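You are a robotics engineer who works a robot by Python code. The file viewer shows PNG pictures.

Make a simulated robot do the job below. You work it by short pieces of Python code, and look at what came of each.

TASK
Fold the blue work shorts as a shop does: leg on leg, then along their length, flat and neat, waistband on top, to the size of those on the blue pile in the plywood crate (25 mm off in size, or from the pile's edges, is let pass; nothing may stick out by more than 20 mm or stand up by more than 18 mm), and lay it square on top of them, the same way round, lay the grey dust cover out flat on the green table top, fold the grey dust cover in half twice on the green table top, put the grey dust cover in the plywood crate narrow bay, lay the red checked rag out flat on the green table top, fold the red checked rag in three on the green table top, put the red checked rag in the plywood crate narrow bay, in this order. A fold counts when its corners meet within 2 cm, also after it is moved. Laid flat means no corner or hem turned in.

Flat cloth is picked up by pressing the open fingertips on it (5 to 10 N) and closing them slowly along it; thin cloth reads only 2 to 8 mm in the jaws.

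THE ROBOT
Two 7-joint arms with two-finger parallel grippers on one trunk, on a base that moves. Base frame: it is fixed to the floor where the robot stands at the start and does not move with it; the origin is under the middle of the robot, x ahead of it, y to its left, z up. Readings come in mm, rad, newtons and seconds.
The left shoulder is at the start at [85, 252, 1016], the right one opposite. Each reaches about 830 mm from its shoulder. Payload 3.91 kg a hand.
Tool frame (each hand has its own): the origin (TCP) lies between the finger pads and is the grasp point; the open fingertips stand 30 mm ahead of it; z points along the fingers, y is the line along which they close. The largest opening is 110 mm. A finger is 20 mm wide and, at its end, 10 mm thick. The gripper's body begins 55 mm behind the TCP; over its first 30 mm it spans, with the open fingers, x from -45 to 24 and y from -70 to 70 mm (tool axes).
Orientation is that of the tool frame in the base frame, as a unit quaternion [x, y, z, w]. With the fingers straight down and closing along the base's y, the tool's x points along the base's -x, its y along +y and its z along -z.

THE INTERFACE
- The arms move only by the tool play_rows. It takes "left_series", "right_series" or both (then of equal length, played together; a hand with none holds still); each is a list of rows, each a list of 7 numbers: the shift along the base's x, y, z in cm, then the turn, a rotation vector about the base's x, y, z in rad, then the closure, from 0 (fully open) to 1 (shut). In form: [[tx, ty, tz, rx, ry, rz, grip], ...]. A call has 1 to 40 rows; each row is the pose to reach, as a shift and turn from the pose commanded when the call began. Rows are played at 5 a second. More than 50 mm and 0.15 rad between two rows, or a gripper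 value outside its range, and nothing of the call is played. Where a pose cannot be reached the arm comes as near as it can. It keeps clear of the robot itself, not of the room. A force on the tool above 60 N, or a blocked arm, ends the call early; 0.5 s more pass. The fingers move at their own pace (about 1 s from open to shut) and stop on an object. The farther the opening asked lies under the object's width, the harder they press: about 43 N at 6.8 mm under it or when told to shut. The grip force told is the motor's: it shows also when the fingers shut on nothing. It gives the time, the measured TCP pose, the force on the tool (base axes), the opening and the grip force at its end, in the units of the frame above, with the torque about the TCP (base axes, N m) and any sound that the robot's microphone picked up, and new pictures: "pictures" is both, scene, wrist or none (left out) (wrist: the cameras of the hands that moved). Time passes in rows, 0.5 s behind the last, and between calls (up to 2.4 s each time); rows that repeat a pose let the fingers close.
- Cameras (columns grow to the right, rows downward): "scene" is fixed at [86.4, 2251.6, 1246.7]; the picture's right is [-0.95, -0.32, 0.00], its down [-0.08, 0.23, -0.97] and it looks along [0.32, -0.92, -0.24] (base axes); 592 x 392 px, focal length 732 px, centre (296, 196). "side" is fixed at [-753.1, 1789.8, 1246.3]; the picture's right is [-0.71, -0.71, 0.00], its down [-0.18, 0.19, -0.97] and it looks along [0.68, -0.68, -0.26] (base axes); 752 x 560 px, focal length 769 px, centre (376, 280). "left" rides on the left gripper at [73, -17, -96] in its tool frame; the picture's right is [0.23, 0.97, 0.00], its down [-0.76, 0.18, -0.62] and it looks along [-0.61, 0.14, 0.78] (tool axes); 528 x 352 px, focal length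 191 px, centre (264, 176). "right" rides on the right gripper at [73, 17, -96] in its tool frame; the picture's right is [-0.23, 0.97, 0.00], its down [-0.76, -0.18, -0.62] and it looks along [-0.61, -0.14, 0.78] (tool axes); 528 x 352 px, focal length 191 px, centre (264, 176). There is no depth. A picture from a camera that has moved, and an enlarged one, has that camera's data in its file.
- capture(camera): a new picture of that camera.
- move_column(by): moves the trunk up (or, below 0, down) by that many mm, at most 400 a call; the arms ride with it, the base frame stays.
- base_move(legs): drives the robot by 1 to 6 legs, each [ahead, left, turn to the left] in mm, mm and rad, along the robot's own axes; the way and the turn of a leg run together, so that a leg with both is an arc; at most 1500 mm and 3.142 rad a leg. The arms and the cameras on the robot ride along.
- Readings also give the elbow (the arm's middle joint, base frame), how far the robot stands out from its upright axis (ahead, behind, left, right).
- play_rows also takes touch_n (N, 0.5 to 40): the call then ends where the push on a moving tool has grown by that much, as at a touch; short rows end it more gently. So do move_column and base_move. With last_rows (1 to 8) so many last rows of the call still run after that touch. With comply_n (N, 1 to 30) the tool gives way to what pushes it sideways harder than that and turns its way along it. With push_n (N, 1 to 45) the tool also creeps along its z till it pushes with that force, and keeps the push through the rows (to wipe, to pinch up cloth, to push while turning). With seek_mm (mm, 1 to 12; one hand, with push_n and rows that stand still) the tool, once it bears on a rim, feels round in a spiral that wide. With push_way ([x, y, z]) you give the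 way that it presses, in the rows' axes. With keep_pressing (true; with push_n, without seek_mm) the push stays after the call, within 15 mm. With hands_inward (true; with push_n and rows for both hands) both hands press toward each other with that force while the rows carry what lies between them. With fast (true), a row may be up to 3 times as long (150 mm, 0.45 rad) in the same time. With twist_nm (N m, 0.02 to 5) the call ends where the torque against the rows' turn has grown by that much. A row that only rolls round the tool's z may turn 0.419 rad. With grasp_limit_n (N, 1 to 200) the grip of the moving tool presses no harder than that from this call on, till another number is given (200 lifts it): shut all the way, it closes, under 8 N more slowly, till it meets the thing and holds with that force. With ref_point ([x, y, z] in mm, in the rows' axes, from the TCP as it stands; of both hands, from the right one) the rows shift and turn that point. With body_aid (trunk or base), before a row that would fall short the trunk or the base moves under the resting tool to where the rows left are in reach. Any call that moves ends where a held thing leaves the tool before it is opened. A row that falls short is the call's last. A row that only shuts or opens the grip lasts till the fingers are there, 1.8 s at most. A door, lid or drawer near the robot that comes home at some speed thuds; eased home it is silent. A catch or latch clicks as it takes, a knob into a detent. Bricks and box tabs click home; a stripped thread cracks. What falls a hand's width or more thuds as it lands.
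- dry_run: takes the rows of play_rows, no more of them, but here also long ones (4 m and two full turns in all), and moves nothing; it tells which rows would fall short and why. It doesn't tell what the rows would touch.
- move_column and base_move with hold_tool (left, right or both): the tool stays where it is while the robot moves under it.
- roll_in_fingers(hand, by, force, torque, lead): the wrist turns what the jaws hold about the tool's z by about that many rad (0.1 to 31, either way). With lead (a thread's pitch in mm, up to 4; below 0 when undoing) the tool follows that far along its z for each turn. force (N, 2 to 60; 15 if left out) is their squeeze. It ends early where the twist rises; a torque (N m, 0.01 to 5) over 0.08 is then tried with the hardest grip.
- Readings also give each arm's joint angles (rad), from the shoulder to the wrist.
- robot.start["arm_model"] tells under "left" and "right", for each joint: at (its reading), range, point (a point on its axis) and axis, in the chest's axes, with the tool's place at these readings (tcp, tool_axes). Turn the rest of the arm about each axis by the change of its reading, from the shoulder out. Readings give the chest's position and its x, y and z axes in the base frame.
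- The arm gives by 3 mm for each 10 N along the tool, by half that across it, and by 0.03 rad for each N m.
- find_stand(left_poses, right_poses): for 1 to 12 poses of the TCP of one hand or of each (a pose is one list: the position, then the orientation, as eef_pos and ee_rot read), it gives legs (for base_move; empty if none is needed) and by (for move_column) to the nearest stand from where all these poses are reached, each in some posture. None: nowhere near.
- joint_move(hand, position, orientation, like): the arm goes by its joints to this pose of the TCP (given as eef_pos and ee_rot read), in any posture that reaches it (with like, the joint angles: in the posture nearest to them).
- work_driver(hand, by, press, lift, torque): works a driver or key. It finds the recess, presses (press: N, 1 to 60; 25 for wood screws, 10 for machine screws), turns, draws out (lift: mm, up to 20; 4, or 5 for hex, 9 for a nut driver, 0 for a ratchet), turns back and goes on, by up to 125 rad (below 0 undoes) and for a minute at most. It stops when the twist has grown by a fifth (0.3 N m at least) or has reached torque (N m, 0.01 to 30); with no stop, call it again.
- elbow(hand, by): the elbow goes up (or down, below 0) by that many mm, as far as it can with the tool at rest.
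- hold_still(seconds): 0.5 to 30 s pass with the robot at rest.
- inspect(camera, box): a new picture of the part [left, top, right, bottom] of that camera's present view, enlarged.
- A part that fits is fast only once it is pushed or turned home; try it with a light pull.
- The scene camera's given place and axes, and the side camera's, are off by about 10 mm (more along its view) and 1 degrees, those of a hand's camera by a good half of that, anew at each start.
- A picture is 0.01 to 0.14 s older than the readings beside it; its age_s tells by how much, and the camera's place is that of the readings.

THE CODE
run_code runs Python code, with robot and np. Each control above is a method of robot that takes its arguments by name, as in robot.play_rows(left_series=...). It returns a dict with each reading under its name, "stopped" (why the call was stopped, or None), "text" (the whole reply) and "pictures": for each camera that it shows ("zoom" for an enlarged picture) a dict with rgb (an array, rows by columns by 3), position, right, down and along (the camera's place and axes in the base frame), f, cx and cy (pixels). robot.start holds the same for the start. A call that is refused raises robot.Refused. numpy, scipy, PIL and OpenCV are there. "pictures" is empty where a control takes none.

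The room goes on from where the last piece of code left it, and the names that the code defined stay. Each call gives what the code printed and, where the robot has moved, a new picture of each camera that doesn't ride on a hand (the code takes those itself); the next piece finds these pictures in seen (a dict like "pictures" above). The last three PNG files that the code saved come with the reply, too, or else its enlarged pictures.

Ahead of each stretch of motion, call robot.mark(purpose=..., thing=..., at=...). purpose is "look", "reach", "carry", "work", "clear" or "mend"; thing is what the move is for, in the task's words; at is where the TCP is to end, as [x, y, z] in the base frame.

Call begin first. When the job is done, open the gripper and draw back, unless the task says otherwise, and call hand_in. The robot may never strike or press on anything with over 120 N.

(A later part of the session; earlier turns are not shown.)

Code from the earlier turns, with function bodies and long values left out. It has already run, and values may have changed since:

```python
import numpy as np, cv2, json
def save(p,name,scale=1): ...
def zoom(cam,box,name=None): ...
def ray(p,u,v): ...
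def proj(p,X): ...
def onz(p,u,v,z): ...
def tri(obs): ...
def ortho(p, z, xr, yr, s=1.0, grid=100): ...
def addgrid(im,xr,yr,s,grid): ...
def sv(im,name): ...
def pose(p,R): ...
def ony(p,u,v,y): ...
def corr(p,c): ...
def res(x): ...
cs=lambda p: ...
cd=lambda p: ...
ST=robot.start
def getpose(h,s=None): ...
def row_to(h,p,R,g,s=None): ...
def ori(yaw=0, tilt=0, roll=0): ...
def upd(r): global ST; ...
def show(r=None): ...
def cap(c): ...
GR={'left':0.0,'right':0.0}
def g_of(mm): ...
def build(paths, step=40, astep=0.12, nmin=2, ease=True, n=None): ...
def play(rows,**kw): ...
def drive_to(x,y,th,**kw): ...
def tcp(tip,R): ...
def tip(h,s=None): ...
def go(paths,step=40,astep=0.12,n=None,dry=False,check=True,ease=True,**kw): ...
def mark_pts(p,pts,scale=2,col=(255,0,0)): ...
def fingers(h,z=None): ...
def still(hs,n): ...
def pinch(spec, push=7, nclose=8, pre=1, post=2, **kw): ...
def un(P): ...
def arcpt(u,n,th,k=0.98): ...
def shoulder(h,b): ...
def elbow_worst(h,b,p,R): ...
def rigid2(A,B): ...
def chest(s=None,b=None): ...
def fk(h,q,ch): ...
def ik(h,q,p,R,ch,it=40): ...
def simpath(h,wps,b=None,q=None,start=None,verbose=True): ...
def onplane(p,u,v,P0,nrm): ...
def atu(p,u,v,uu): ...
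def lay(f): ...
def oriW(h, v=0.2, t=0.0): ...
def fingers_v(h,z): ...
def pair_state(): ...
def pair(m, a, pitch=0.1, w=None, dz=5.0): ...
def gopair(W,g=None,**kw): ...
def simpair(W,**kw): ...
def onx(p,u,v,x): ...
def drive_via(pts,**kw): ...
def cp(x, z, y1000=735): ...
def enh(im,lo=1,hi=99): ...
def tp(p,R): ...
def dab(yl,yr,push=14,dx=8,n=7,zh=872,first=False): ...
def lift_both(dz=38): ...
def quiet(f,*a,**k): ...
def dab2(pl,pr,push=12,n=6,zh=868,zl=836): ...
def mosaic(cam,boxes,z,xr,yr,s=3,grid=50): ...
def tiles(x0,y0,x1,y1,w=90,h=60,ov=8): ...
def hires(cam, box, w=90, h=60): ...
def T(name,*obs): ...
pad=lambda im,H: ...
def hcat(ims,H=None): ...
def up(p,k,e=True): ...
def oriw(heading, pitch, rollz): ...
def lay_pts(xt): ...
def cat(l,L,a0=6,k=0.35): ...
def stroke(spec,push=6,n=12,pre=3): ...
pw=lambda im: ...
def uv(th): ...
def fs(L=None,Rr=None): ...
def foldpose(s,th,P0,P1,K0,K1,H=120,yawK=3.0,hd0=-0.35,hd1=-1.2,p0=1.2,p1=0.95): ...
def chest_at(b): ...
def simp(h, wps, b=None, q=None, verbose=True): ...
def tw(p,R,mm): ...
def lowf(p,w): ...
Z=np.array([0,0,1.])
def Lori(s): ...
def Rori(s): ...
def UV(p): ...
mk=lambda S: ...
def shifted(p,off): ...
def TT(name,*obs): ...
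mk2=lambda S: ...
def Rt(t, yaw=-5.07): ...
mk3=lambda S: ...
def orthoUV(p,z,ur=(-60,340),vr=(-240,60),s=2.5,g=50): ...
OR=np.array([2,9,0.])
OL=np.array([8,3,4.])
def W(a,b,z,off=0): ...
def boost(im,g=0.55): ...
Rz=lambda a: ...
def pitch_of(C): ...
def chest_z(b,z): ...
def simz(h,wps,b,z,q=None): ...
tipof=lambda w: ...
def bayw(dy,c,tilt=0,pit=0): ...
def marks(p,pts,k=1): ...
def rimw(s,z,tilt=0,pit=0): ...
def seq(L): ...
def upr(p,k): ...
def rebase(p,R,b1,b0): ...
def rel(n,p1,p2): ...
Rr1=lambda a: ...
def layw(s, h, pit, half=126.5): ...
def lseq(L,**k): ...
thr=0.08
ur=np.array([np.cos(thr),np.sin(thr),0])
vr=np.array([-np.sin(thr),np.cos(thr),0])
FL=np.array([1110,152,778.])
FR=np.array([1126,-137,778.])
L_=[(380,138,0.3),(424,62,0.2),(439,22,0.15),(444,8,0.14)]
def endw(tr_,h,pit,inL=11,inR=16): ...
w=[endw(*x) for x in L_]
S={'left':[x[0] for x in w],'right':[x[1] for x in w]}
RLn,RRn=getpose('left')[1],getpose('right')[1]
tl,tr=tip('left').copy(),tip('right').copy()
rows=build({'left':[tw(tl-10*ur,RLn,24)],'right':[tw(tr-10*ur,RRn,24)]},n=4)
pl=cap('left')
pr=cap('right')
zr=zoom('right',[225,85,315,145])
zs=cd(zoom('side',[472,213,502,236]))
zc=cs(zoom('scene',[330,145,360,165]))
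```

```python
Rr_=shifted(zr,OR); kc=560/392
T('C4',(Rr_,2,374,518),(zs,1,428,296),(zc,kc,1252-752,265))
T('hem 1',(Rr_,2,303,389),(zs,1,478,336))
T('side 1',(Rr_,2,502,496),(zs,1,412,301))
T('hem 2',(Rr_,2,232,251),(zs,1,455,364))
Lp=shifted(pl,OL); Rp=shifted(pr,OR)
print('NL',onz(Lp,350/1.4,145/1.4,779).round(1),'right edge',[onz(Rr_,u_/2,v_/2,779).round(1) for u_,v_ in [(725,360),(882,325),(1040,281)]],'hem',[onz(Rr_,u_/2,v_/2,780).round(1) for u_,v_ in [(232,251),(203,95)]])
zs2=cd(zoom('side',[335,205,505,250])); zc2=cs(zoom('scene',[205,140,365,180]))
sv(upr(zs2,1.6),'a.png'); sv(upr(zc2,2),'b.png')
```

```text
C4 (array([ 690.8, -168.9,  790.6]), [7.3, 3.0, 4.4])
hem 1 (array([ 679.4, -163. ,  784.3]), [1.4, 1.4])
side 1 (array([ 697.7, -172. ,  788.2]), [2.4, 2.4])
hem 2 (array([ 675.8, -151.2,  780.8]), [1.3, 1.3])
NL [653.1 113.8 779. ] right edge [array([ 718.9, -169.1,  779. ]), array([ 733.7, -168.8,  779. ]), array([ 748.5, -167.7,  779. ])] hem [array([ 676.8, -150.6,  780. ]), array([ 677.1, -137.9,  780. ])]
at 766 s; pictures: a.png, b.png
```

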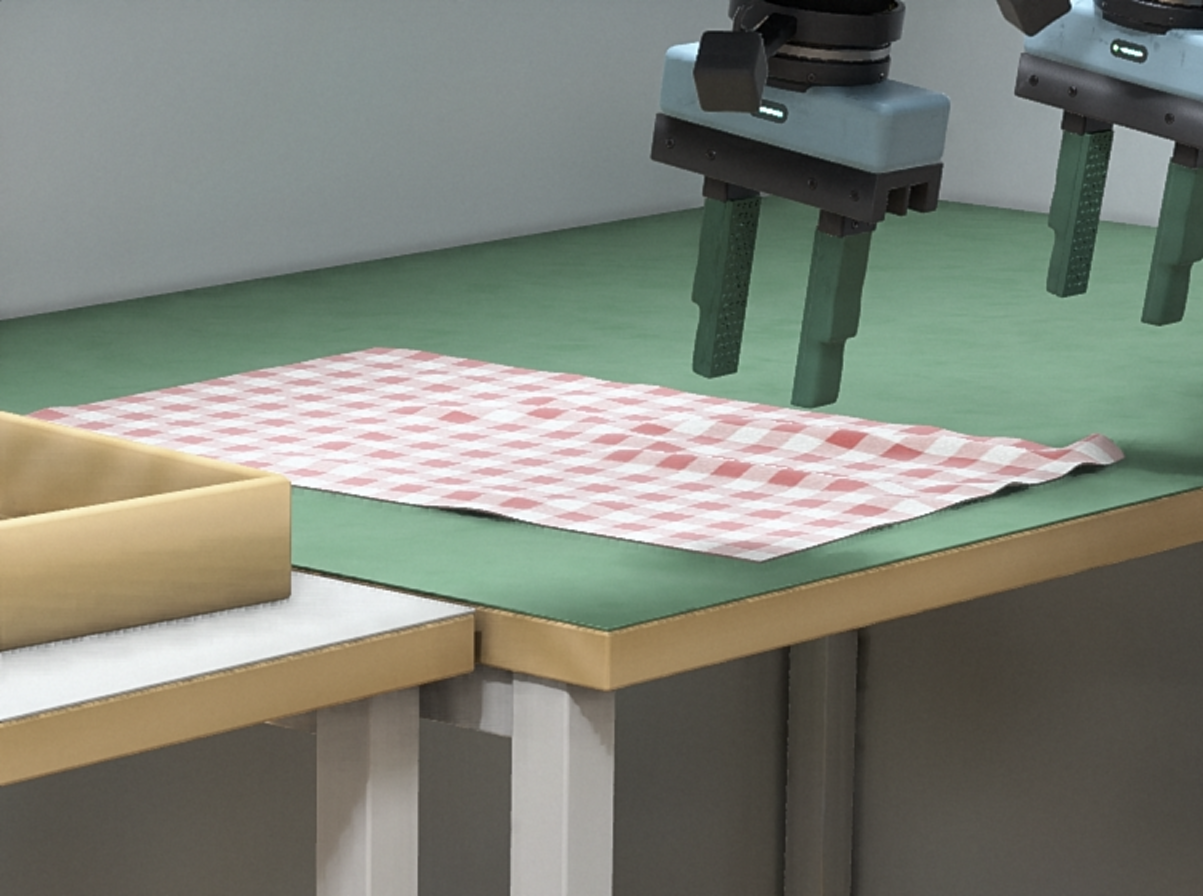

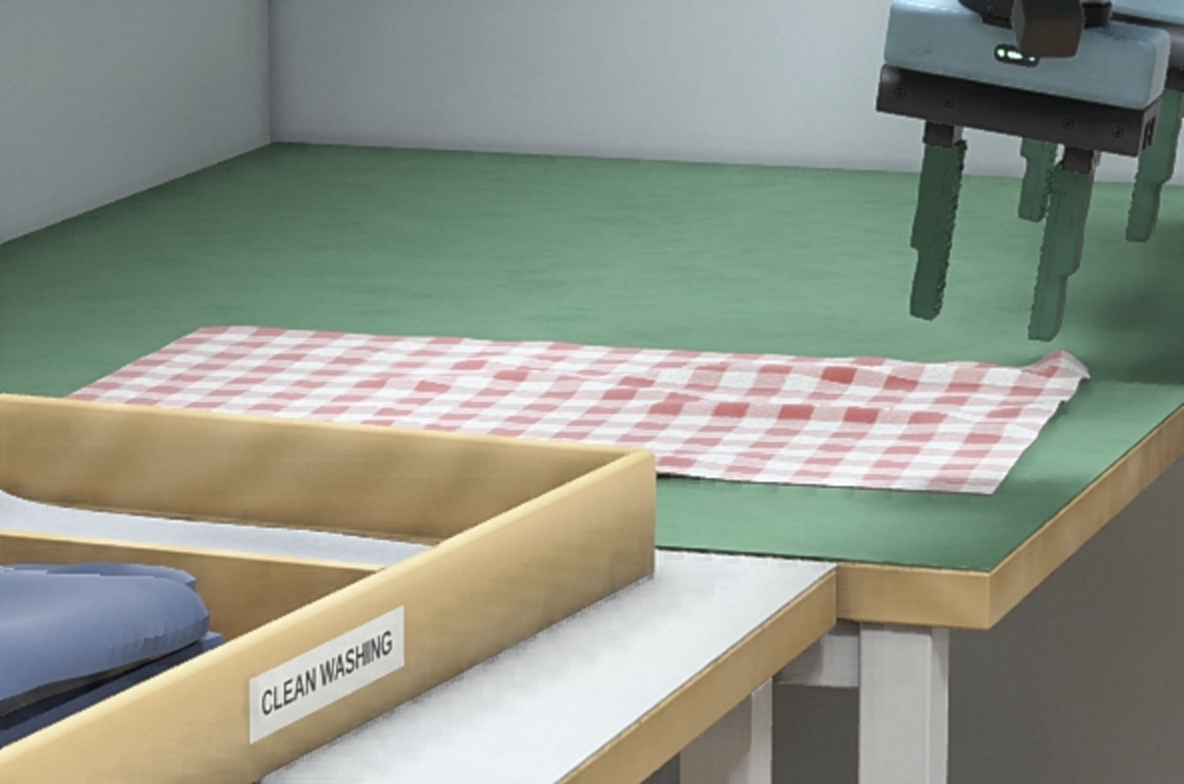

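```python
NLl=np.array([661.1,116.8,782.]); NRr=np.array([681,-165,778.])
RV=oriw(thr,-0.015,thr-1.57)
pLh=NLl+302*ur-22*vr; pRh=NRr+302*np.array([0.9975,0.07,0])+22*vr
S={'left':[tw(pLh-150*ur+70*Z,oriw(thr,0.06,thr-1.57),64),tw(pLh+40*Z,RV,64)],'right':[tw(pRh-150*ur+70*Z,oriw(thr,0.06,thr-1.57),64),tw(pRh+40*Z,RV,64)]}
for h,p in (('left',pLh),('right',pRh)): simp(h,[tipof(w) for w in S[h]]+[(p,RV)])
robot.mark(purpose='reach',thing='red checked rag',at=[float(x) for x in tcp(pLh,RV)])
r=go(S,step=35)
pl=cap('left'); pr=cap('right')
sv(hcat([upr(pl,1.4),upr(pr,1.4)]),'a.png')
sv(hcat([ortho(pl,783,(760,1160),(-60,200),2.4,grid=50),ortho(pr,779,(760,1160),(-220,-40),2.4,grid=50)]),'b.png')
print(ST['left_moment'],ST['right_moment'])
```

```text
left q [ 1.7   0.06 -1.73  0.54  1.6  -1.28 -1.1 ] margin 0.30 j4 err 0 elbow [ 685.  205. 1094.] min y 205 z 1094
  right q [ 1.73  0.06 -1.87  0.61 -1.43  1.23 -0.99] margin 0.31 j4 err 0 elbow [ 737. -276. 1102.] min y -438 z 1102
stopped: None | base [339.1, -75.2, 0.106] chest [371.3, -70.4, 1189.4] out [700.0, 280.0, 340.0, 340.0]
left [964.5, 118.3, 852.1] z [-0.02 -0.01 -1.  ] y [ 1.    0.07 -0.02] F [0.2, -0.4, 0.2] open 63.7 gf 0.0 elb [688.1, 228.1, 1115.2] q [ 1.76  0.12 -1.69  0.68  1.58 -1.34 -1.03]
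right [980.9, -121.4, 848.5] z [-0.02 -0.   -1.  ] y [ 1.    0.09 -0.02] F [0.0, -0.8, 0.2] open 64.1 gf 0.1 elb [745.0, -294.9, 1126.0] q [ 1.81  0.12 -1.84  0.74 -1.44  1.28 -0.93]
[0.06, 0.03, -0.01] [0.06, -0.01, -0.01]
at 768 s; pictures: scene, side, a.png, b.png
```

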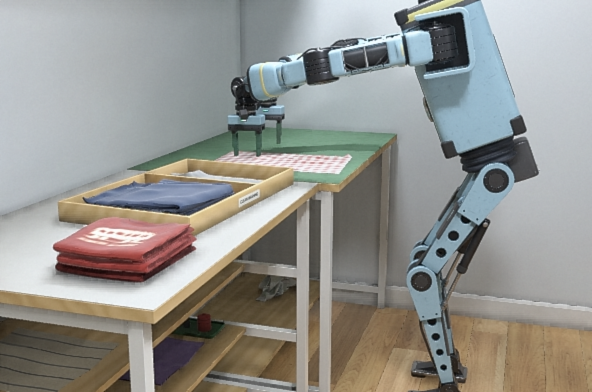

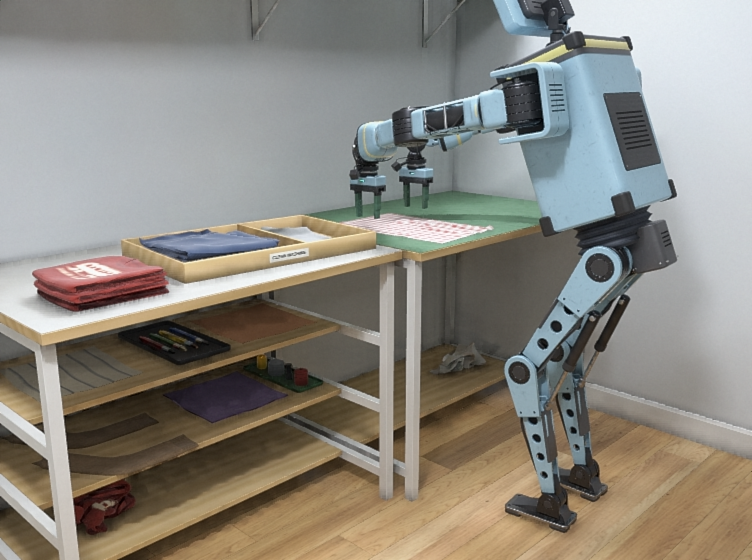

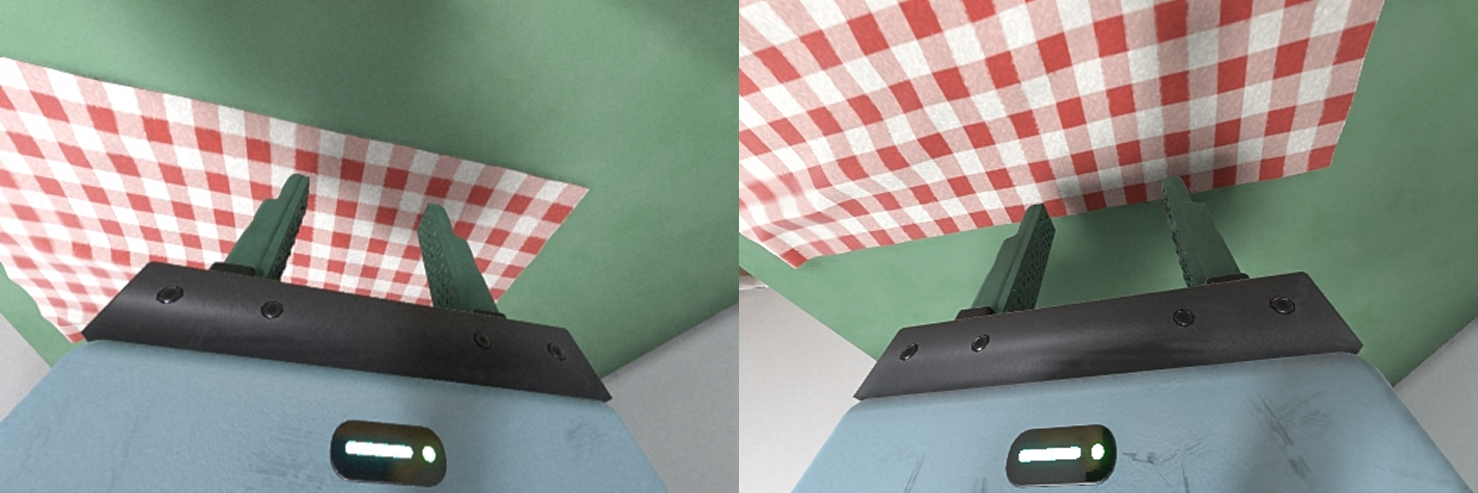

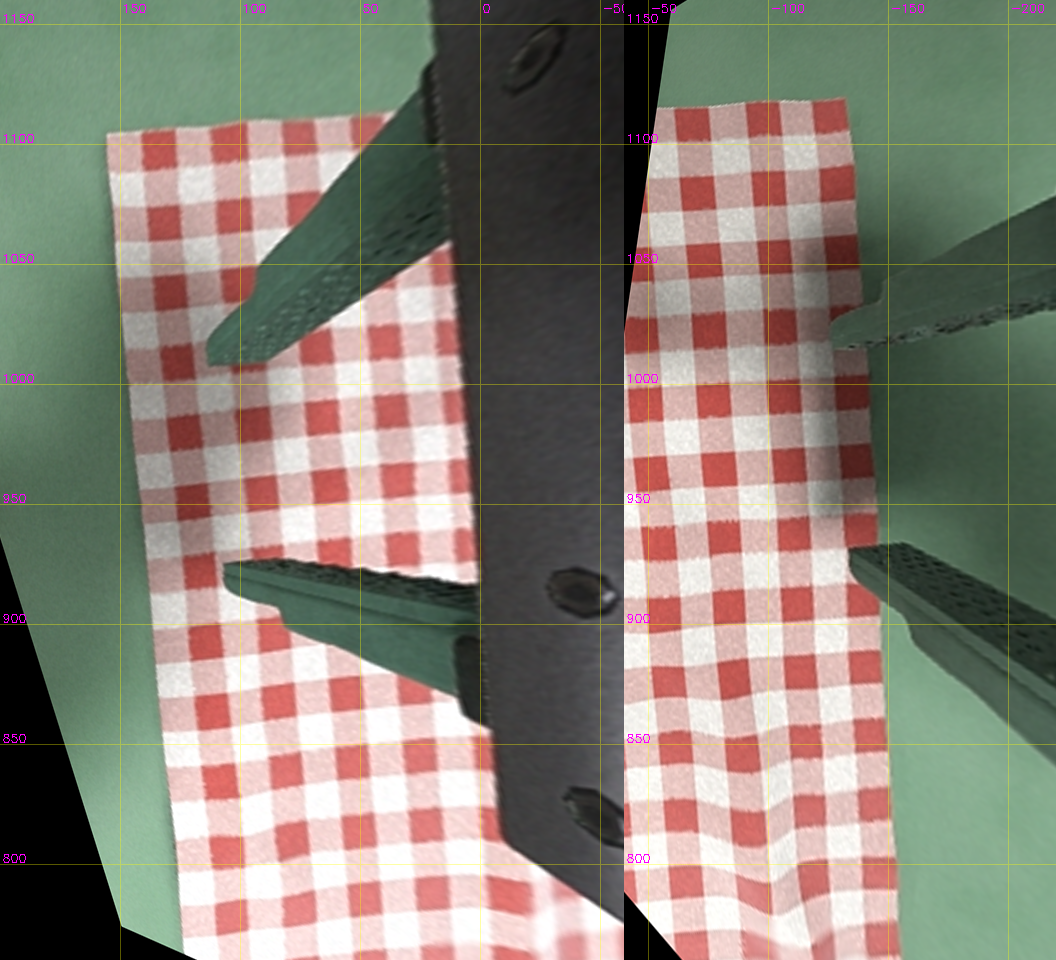

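```python
m0={h:np.array(ST[h+'_moment']) for h in ('left','right')}
r=go({'left':[tw(np.array([961.5,119,786.]),RV,64)],'right':[tw(np.array([974.5,-121.5,782.]),RV,64)]},step=14)
rows={h+'_series':[[0,0,0,0,0,0,GR[h]]]*3 for h in ('left','right')}
r=play(rows,push_n=6.5,push_way=[0,0,-1]); show()
print({h:(np.array(ST[h+'_moment'])-m0[h]).round(2) for h in m0},tip('left'),tip('right'))
zl=zoom('left',[130,50,430,200]); zr=zoom('right',[130,60,430,210])
sv(upr(zl,2),'a.png'); sv(upr(zr,2),'b.png')
```

```text
stopped: None | base [339.2, -75.2, 0.106] chest [371.6, -70.5, 1189.4] out [700.0, 280.0, 320.0, 330.0]
left [961.7, 119.9, 815.6] z [-0.01  0.01 -1.  ] y [ 1.    0.09 -0.01] F [0.2, -0.1, 0.4] open 63.7 gf 0.0 elb [685.1, 216.0, 1093.9] q [ 1.7   0.09 -1.7   0.61  1.54 -1.29 -1.05]
right [975.7, -121.6, 811.6] z [-0.02 -0.   -1.  ] y [ 1.    0.08 -0.02] F [0.2, -0.3, 0.4] open 64.1 gf 0.1 elb [739.9, -286.9, 1103.9] q [ 1.74  0.09 -1.85  0.69 -1.46  1.23 -0.94]
stopped: None | base [339.1, -75.2, 0.106] chest [370.0, -70.5, 1189.4] out [700.0, 280.0, 320.0, 330.0]
left [961.8, 119.5, 815.0] z [-0.01  0.01 -1.  ] y [ 1.    0.09 -0.01] F [-1.0, -0.1, 7.0] open 63.4 gf 0.0 elb [684.0, 214.0, 1093.0] q [ 1.7   0.08 -1.69  0.6   1.54 -1.29 -1.05]
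right [975.7, -121.7, 809.7] z [-0.01 -0.   -1.  ] y [ 1.    0.07 -0.01] F [-1.8, -1.3, 8.3] open 63.7 gf 0.0 elb [738.8, -286.0, 1103.1] q [ 1.74  0.09 -1.85  0.68 -1.46  1.22 -0.94]
{'left': array([ 0.07, -0.15,  0.02]), 'right': array([-0.15, -0.19, -0.03])} [961.623 119.662 785.001] [ 975.446 -121.71   779.701]
at 770 s; pictures: scene, side, a.png, b.png
```

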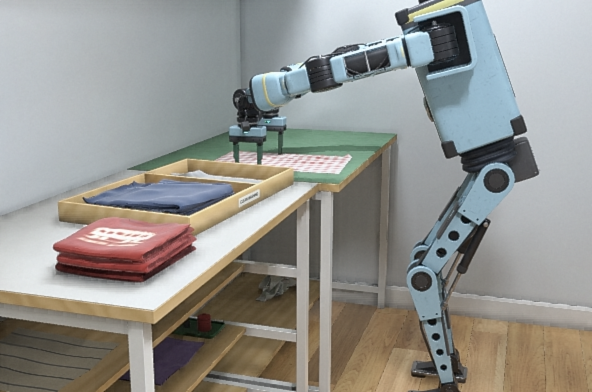

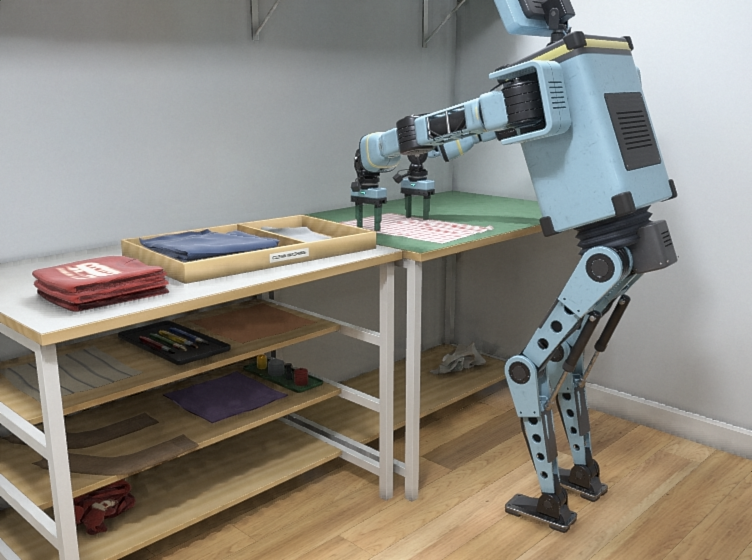

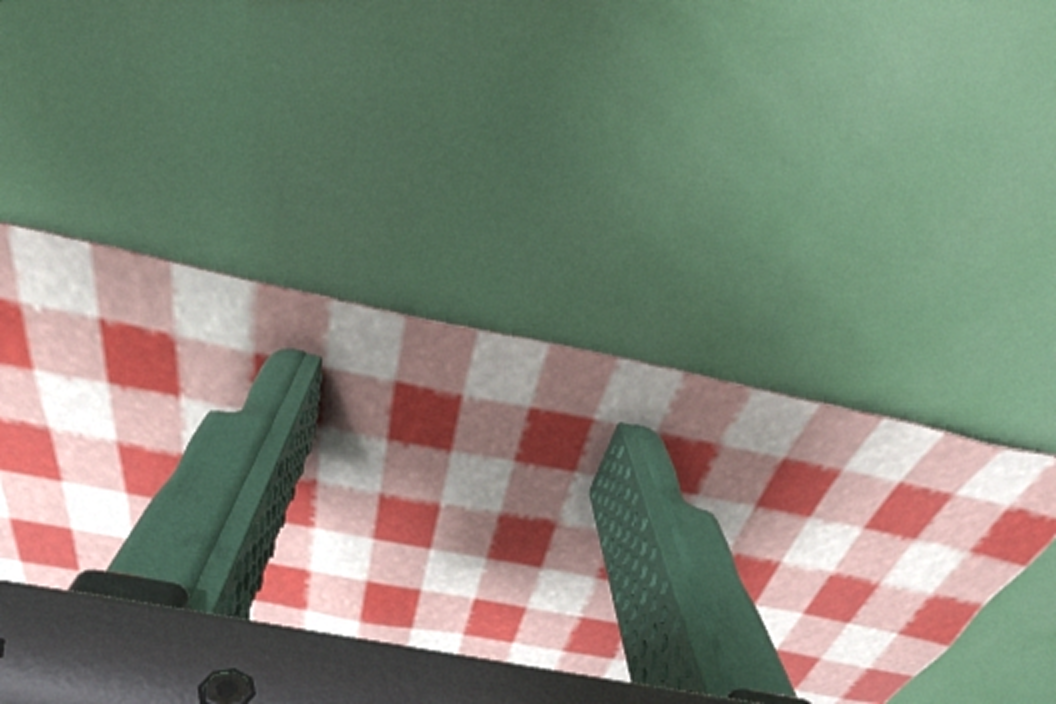

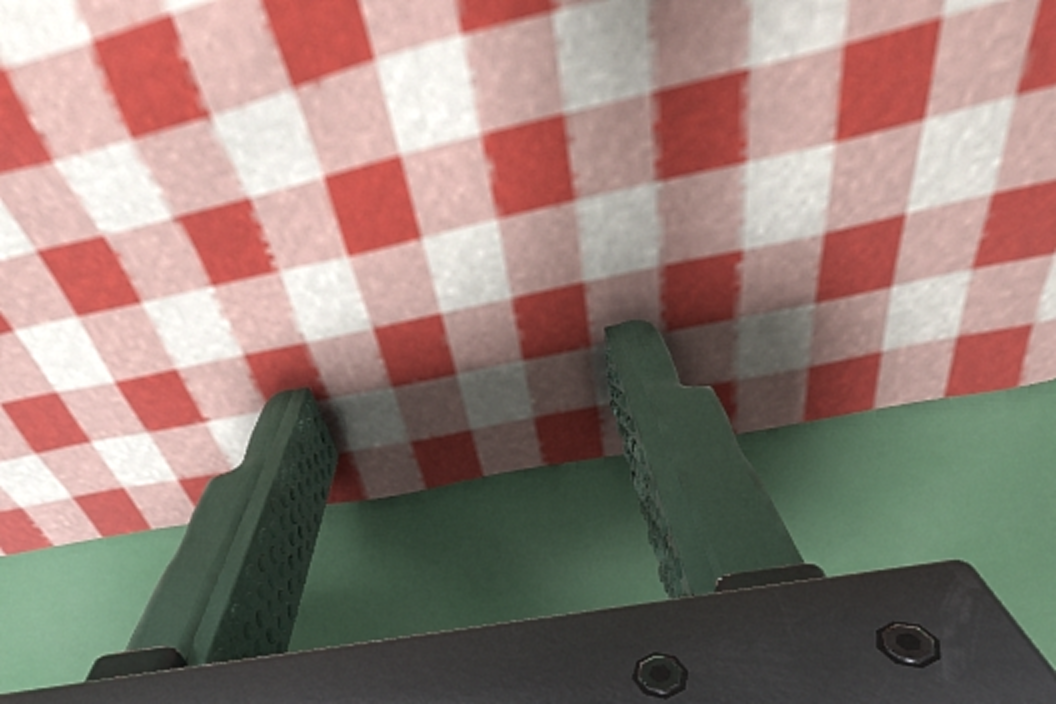

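```python
robot.mark(purpose='work',thing='red checked rag',at=[931,117,815])
r=pinch({'left':-31.5*ur,'right':-31.5*ur},push=6.5,nclose=16,pre=1,post=1,push_way=[0,0,-1])
print(tip('left'),tip('right'))
zl=zoom('left',[130,50,430,200]); zr=zoom('right',[130,60,430,210])
sv(upr(zl,2),'a.png'); sv(upr(zr,2),'b.png'); zs=cd(zoom('side',[335,190,505,250])); sv(upr(zs,1.4),'c.png')
```

```text
stopped: None | base [339.2, -75.2, 0.106] chest [371.4, -70.6, 1189.1] out [670.0, 280.0, 370.0, 370.0]
left [934.0, 117.2, 815.0] z [-0.    0.01 -1.  ] y [1.   0.09 0.  ] F [5.2, -1.0, 6.4] open 3.2 gf 7.3 elb [678.1, 261.1, 1096.9] q [ 1.71  0.22 -1.71  0.92  1.49 -1.28 -0.87]
right [946.8, -123.2, 809.2] z [-0. -0. -1.] y [ 1.    0.08 -0.  ] F [3.9, 0.4, 7.0] open 2.5 gf 28.0 elb [743.0, -324.0, 1113.9] q [ 1.78  0.2  -1.88  0.96 -1.52  1.19 -0.77]
[933.993 117.37  785.   ] [ 946.715 -123.203  779.2  ]
at 774 s; pictures: scene, side, a.png, b.png, c.png
```

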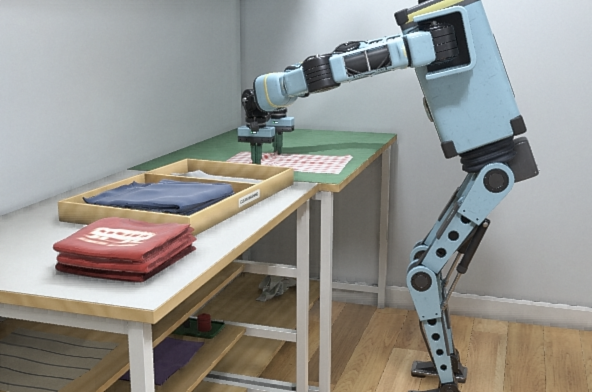

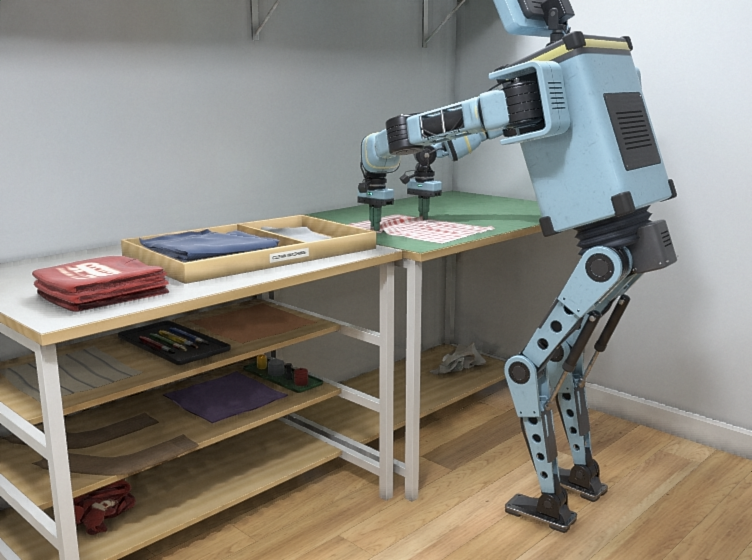

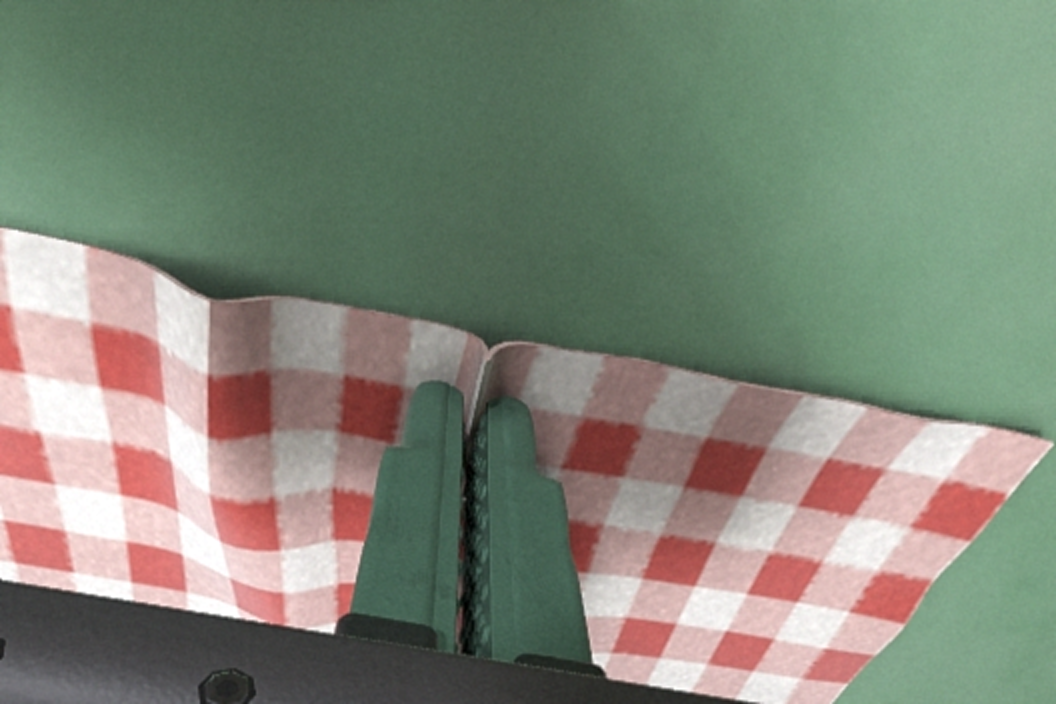

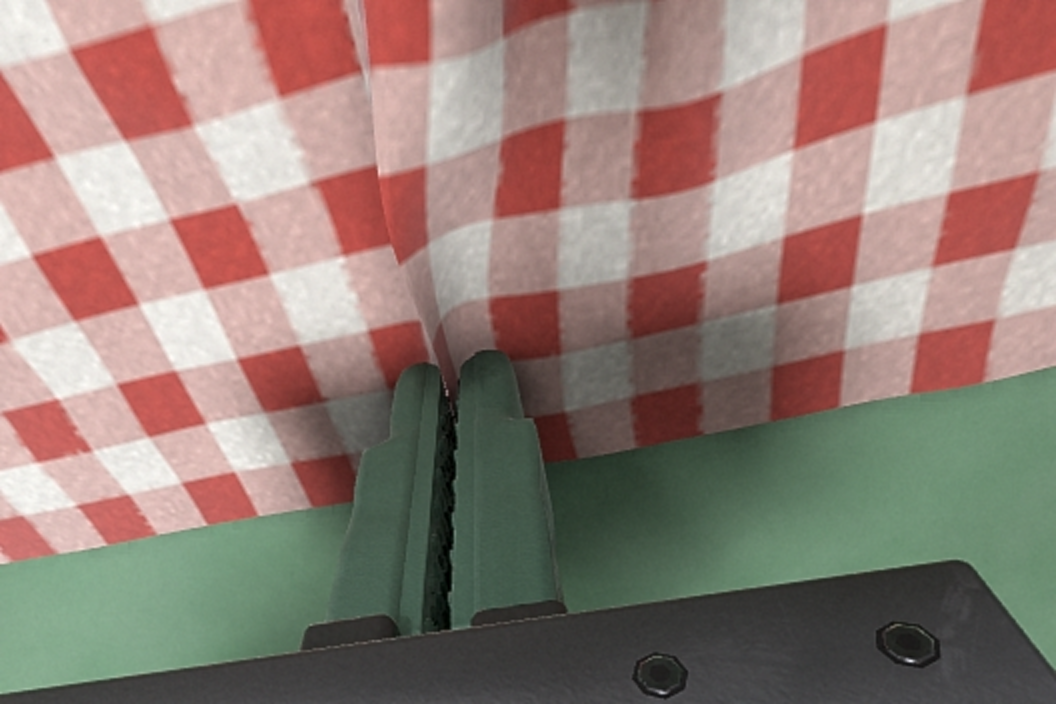

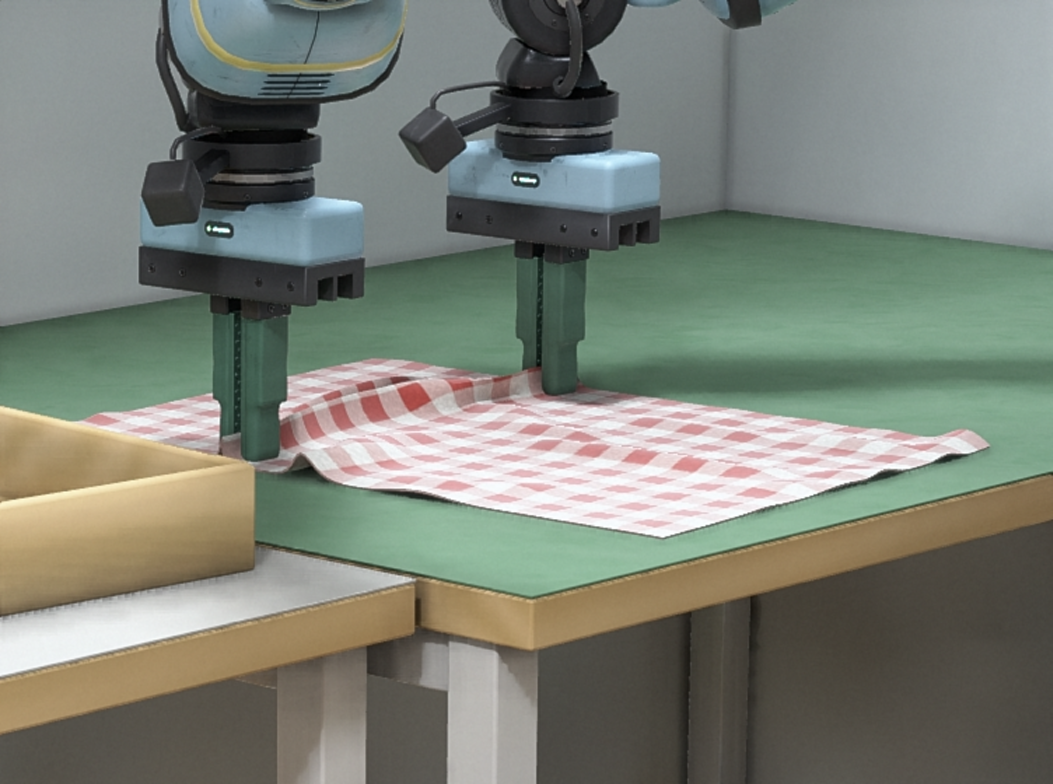

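```python
pl=cap('left'); pr=cap('right')
sv(hcat([ortho(pl,784.5,(760,1120),(0,200),2.6,grid=50),ortho(pr,779.5,(760,1120),(-220,-40),2.6,grid=50)]),'a.png')
sv(upr(pr,2),'b.png'); sv(hcat([upr(zoom('side',[405,205,440,230]),1),upr(zoom('scene',[240,145,300,175]),560/392)]),'c.png')
```

```text
at 774 s; pictures: a.png, b.png, c.png
```

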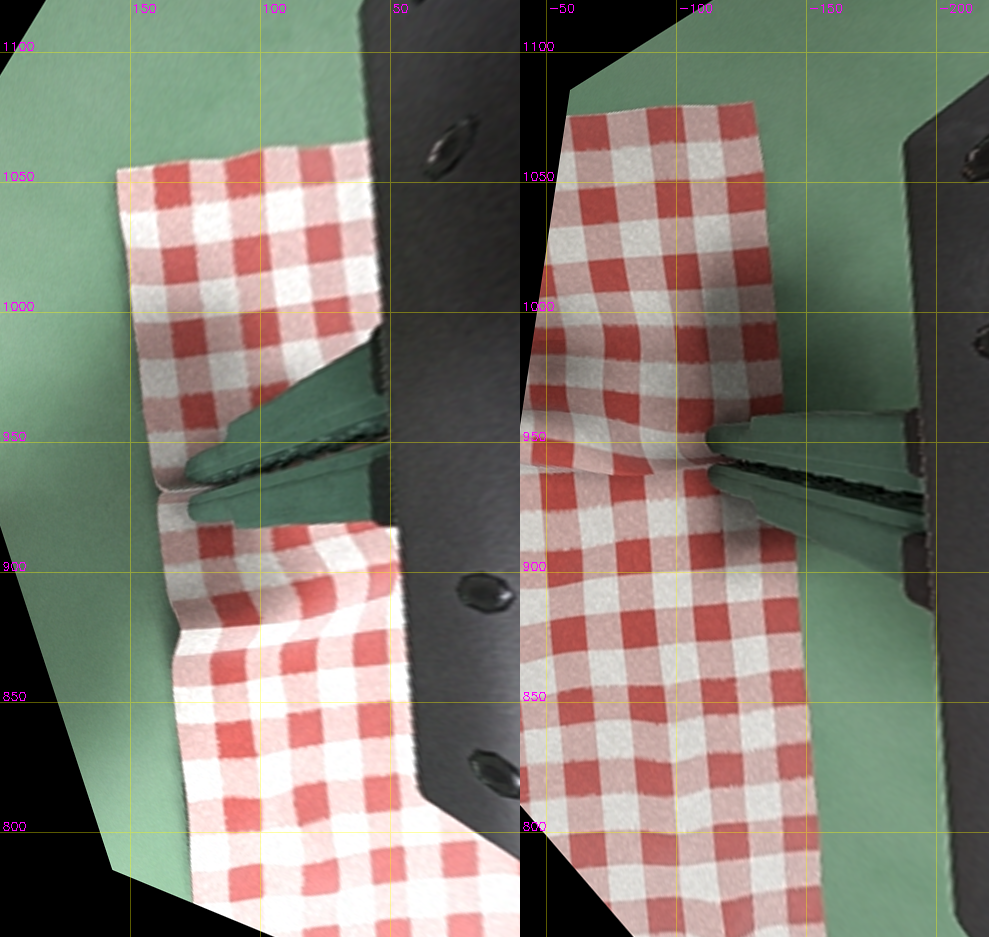

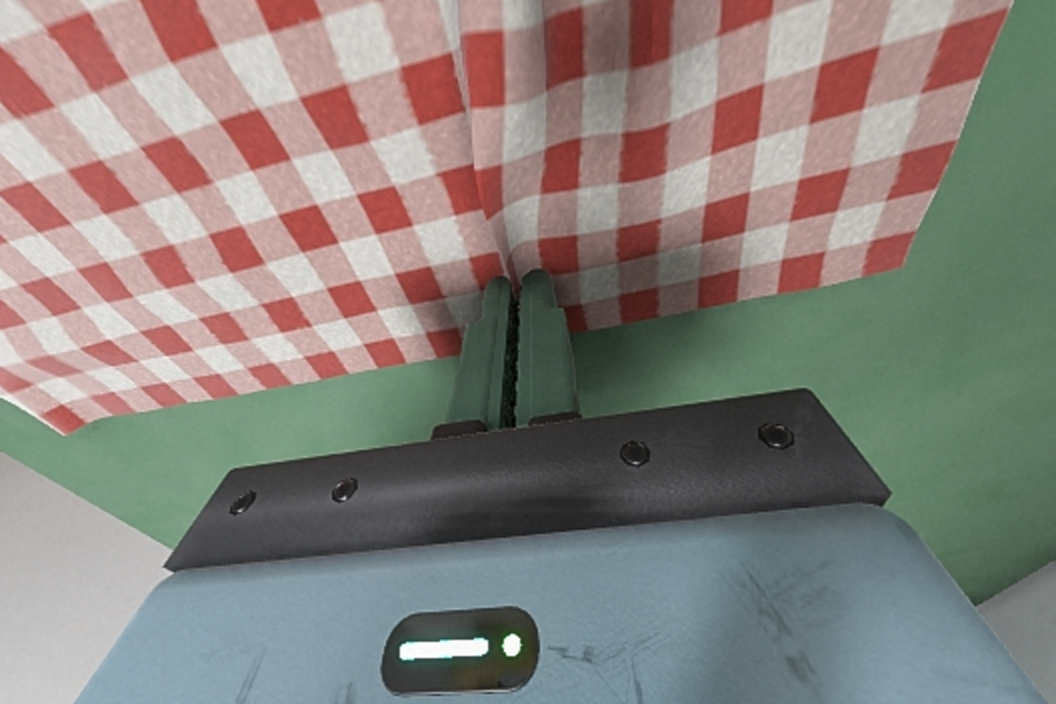

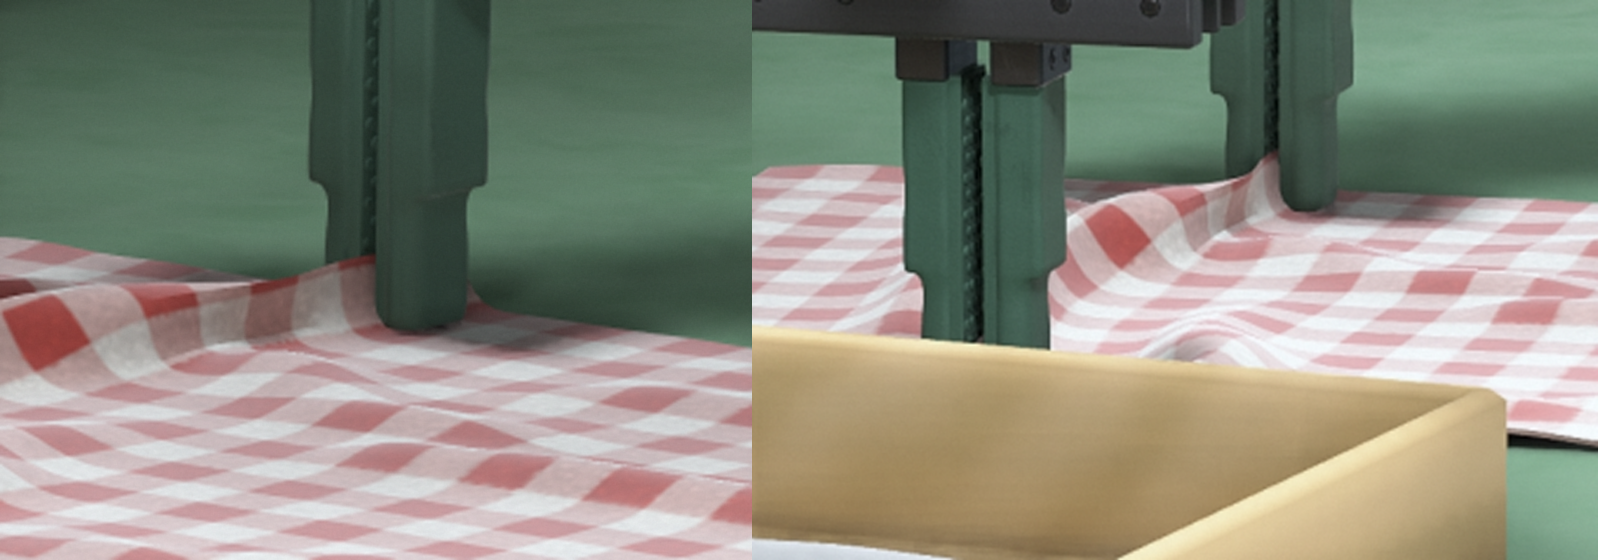

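```python
import inspect as _i
show()
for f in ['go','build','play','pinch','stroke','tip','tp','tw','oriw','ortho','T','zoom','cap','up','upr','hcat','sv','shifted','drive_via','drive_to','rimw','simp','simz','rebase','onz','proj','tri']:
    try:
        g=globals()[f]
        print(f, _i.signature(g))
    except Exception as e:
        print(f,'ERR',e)
pl=cap('left'); pr=cap('right')
sv(hcat([upr(pl,2),upr(pr,2)]),'h.png') if False else None
print(type(pl), pl.keys())
```

```text
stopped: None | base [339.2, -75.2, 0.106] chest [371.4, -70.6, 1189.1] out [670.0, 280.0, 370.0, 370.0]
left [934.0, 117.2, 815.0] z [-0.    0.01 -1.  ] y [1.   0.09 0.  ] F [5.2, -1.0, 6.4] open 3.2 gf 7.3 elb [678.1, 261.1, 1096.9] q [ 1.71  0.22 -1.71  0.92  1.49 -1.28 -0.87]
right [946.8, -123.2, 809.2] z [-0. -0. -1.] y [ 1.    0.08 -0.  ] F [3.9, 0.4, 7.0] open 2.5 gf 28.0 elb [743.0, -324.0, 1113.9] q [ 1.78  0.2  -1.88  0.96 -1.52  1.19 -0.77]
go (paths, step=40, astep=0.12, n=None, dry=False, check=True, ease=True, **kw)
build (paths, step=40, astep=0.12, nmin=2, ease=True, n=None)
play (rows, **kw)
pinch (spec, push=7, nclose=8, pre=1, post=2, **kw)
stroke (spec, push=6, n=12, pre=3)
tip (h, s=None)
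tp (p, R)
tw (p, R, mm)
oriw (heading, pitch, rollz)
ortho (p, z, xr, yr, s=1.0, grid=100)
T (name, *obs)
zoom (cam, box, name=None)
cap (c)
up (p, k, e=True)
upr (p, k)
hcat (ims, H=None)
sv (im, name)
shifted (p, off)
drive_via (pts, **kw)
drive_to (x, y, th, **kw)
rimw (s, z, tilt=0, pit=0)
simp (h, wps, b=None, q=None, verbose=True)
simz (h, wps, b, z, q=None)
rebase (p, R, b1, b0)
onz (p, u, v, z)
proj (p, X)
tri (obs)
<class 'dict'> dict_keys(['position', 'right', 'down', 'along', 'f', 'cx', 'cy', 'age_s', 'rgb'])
at 774 s; pictures: none, as the robot has not moved
```

```python
pl=cap('left'); pr=cap('right')
im=hcat([upr(pl,2),upr(pr,2)])
print(type(im))
sv(im,'hands.png')
zs=cap('scene'); 
print(proj(cs(zs) if callable(cs) else zs,np.array([860,0,778])) if True else 0)
```

```text
<class 'numpy.ndarray'>
[287.754 163.475]
at 774 s; pictures: none, as the robot has not moved
```

```python
import os,dis
print(os.getcwd(), sorted(os.listdir('.'))[-20:])
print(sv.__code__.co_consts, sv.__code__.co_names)
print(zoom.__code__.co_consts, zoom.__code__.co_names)
sv(im,'hands2')
```

```text
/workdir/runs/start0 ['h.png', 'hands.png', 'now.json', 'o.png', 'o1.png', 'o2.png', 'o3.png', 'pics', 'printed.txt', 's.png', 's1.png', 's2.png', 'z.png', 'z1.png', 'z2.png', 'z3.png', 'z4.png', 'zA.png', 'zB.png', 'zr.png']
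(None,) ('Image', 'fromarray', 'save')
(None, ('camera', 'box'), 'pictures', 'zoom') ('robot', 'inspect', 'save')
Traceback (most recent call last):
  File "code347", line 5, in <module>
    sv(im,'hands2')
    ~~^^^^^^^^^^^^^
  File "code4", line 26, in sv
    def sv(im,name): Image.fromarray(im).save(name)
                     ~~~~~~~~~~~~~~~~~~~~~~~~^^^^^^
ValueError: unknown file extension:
at 774 s; pictures: none, as the robot has not moved
```

View /workdir/runs/start0/hands.png

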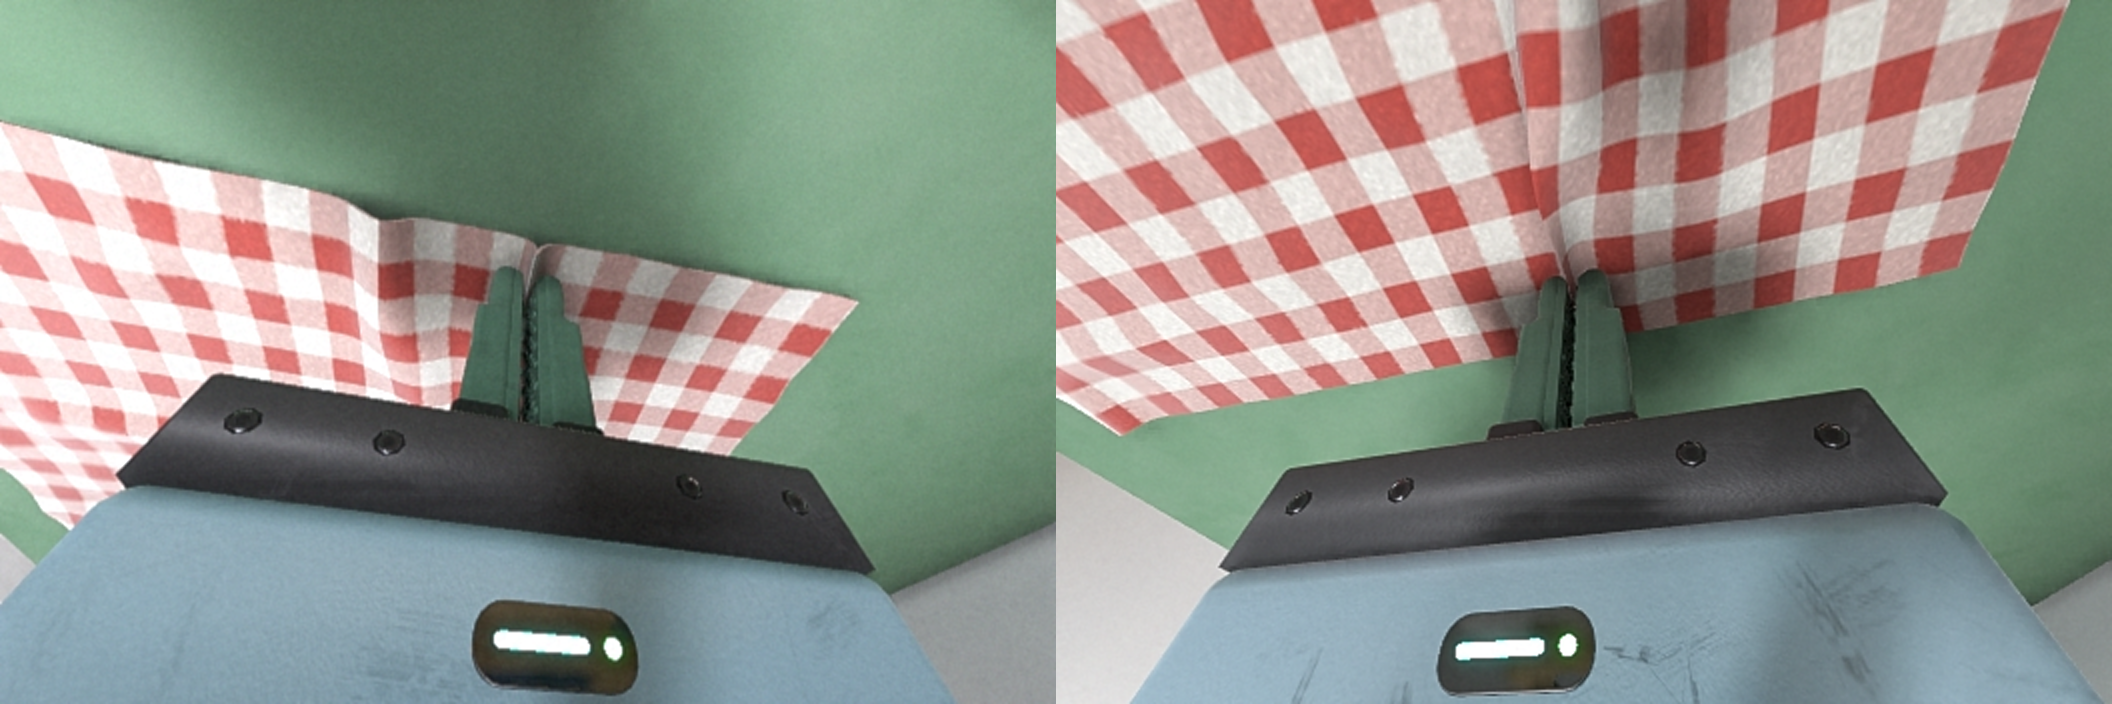

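```python
zl=zoom('left',[180,70,440,200]); zr=zoom('right',[170,0,500,190])
print(zl['rgb'].shape, zr['rgb'].shape)
sv(zl['rgb'],'z1.png'); sv(zr['rgb'],'z2.png')
```

```text
(352, 528, 3) (352, 528, 3)
at 774 s; pictures: z1.png, z2.png
```

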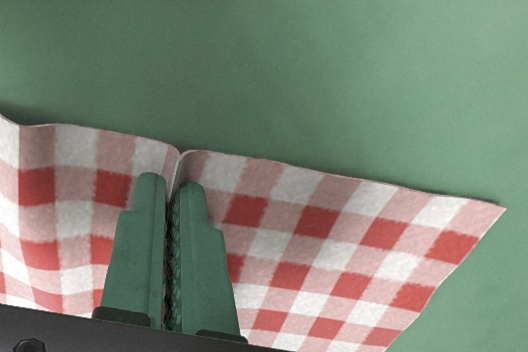

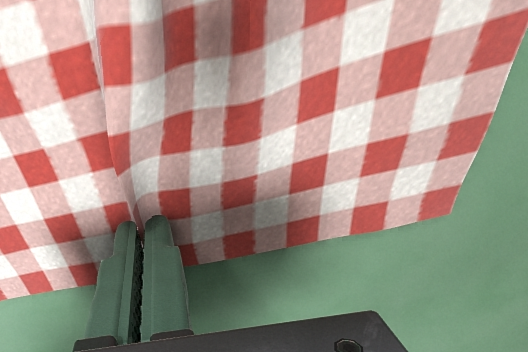

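View /workdir/runs/start0/z2.png

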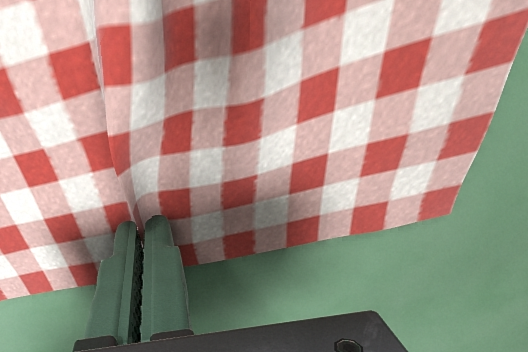

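View /workdir/runs/start0/z1.png

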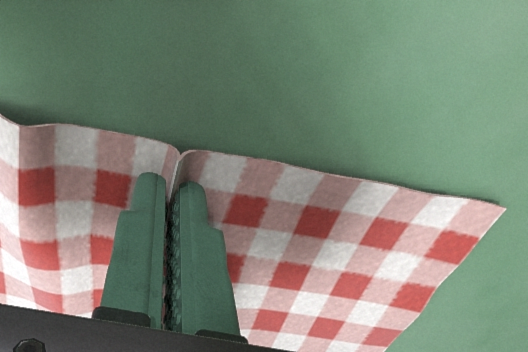

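```python
pR0=tip('right').copy(); print(pR0, GR)
robot.mark(purpose='mend',thing='red checked rag',at=[float(x) for x in tcp(pR0+10.5*ur+6*Z,RV)])
g1=g_of(24)
rows=[[0,0,0.3,0,0,0,1.0]]
for f in (0.33,0.66,1,1):
    d=10.7*f*ur+(3+4*min(1,2*f))*Z
    rows.append([*map(float,d/10),0,0,0,float(g_of(2.5)+(g1-g_of(2.5))*f)])
r=play({'right_series':rows}); show()
zr=zoom('right',[170,0,500,190]); sv(upr(zr,2),'z2.png')
```

```text
[ 946.715 -123.203  779.2  ] {'left': 1.0, 'right': 1.0}
stopped: None | base [339.2, -75.2, 0.106] chest [371.6, -70.6, 1189.0] out [670.0, 280.0, 370.0, 360.0]
left [933.0, 116.9, 814.8] z [-0.    0.01 -1.  ] y [ 1.    0.09 -0.  ] F [3.6, -0.3, 4.5] open 2.9 gf 5.5 elb [676.9, 261.0, 1097.0] q [ 1.71  0.23 -1.71  0.92  1.49 -1.28 -0.87]
right [954.5, -122.9, 812.6] z [-0.01  0.   -1.  ] y [ 1.    0.08 -0.01] F [0.1, -0.4, 0.0] open 24.1 gf 0.1 elb [743.1, -315.9, 1112.0] q [ 1.77  0.18 -1.87  0.9  -1.49  1.21 -0.81]
at 776 s; pictures: scene, side, z2.png
```

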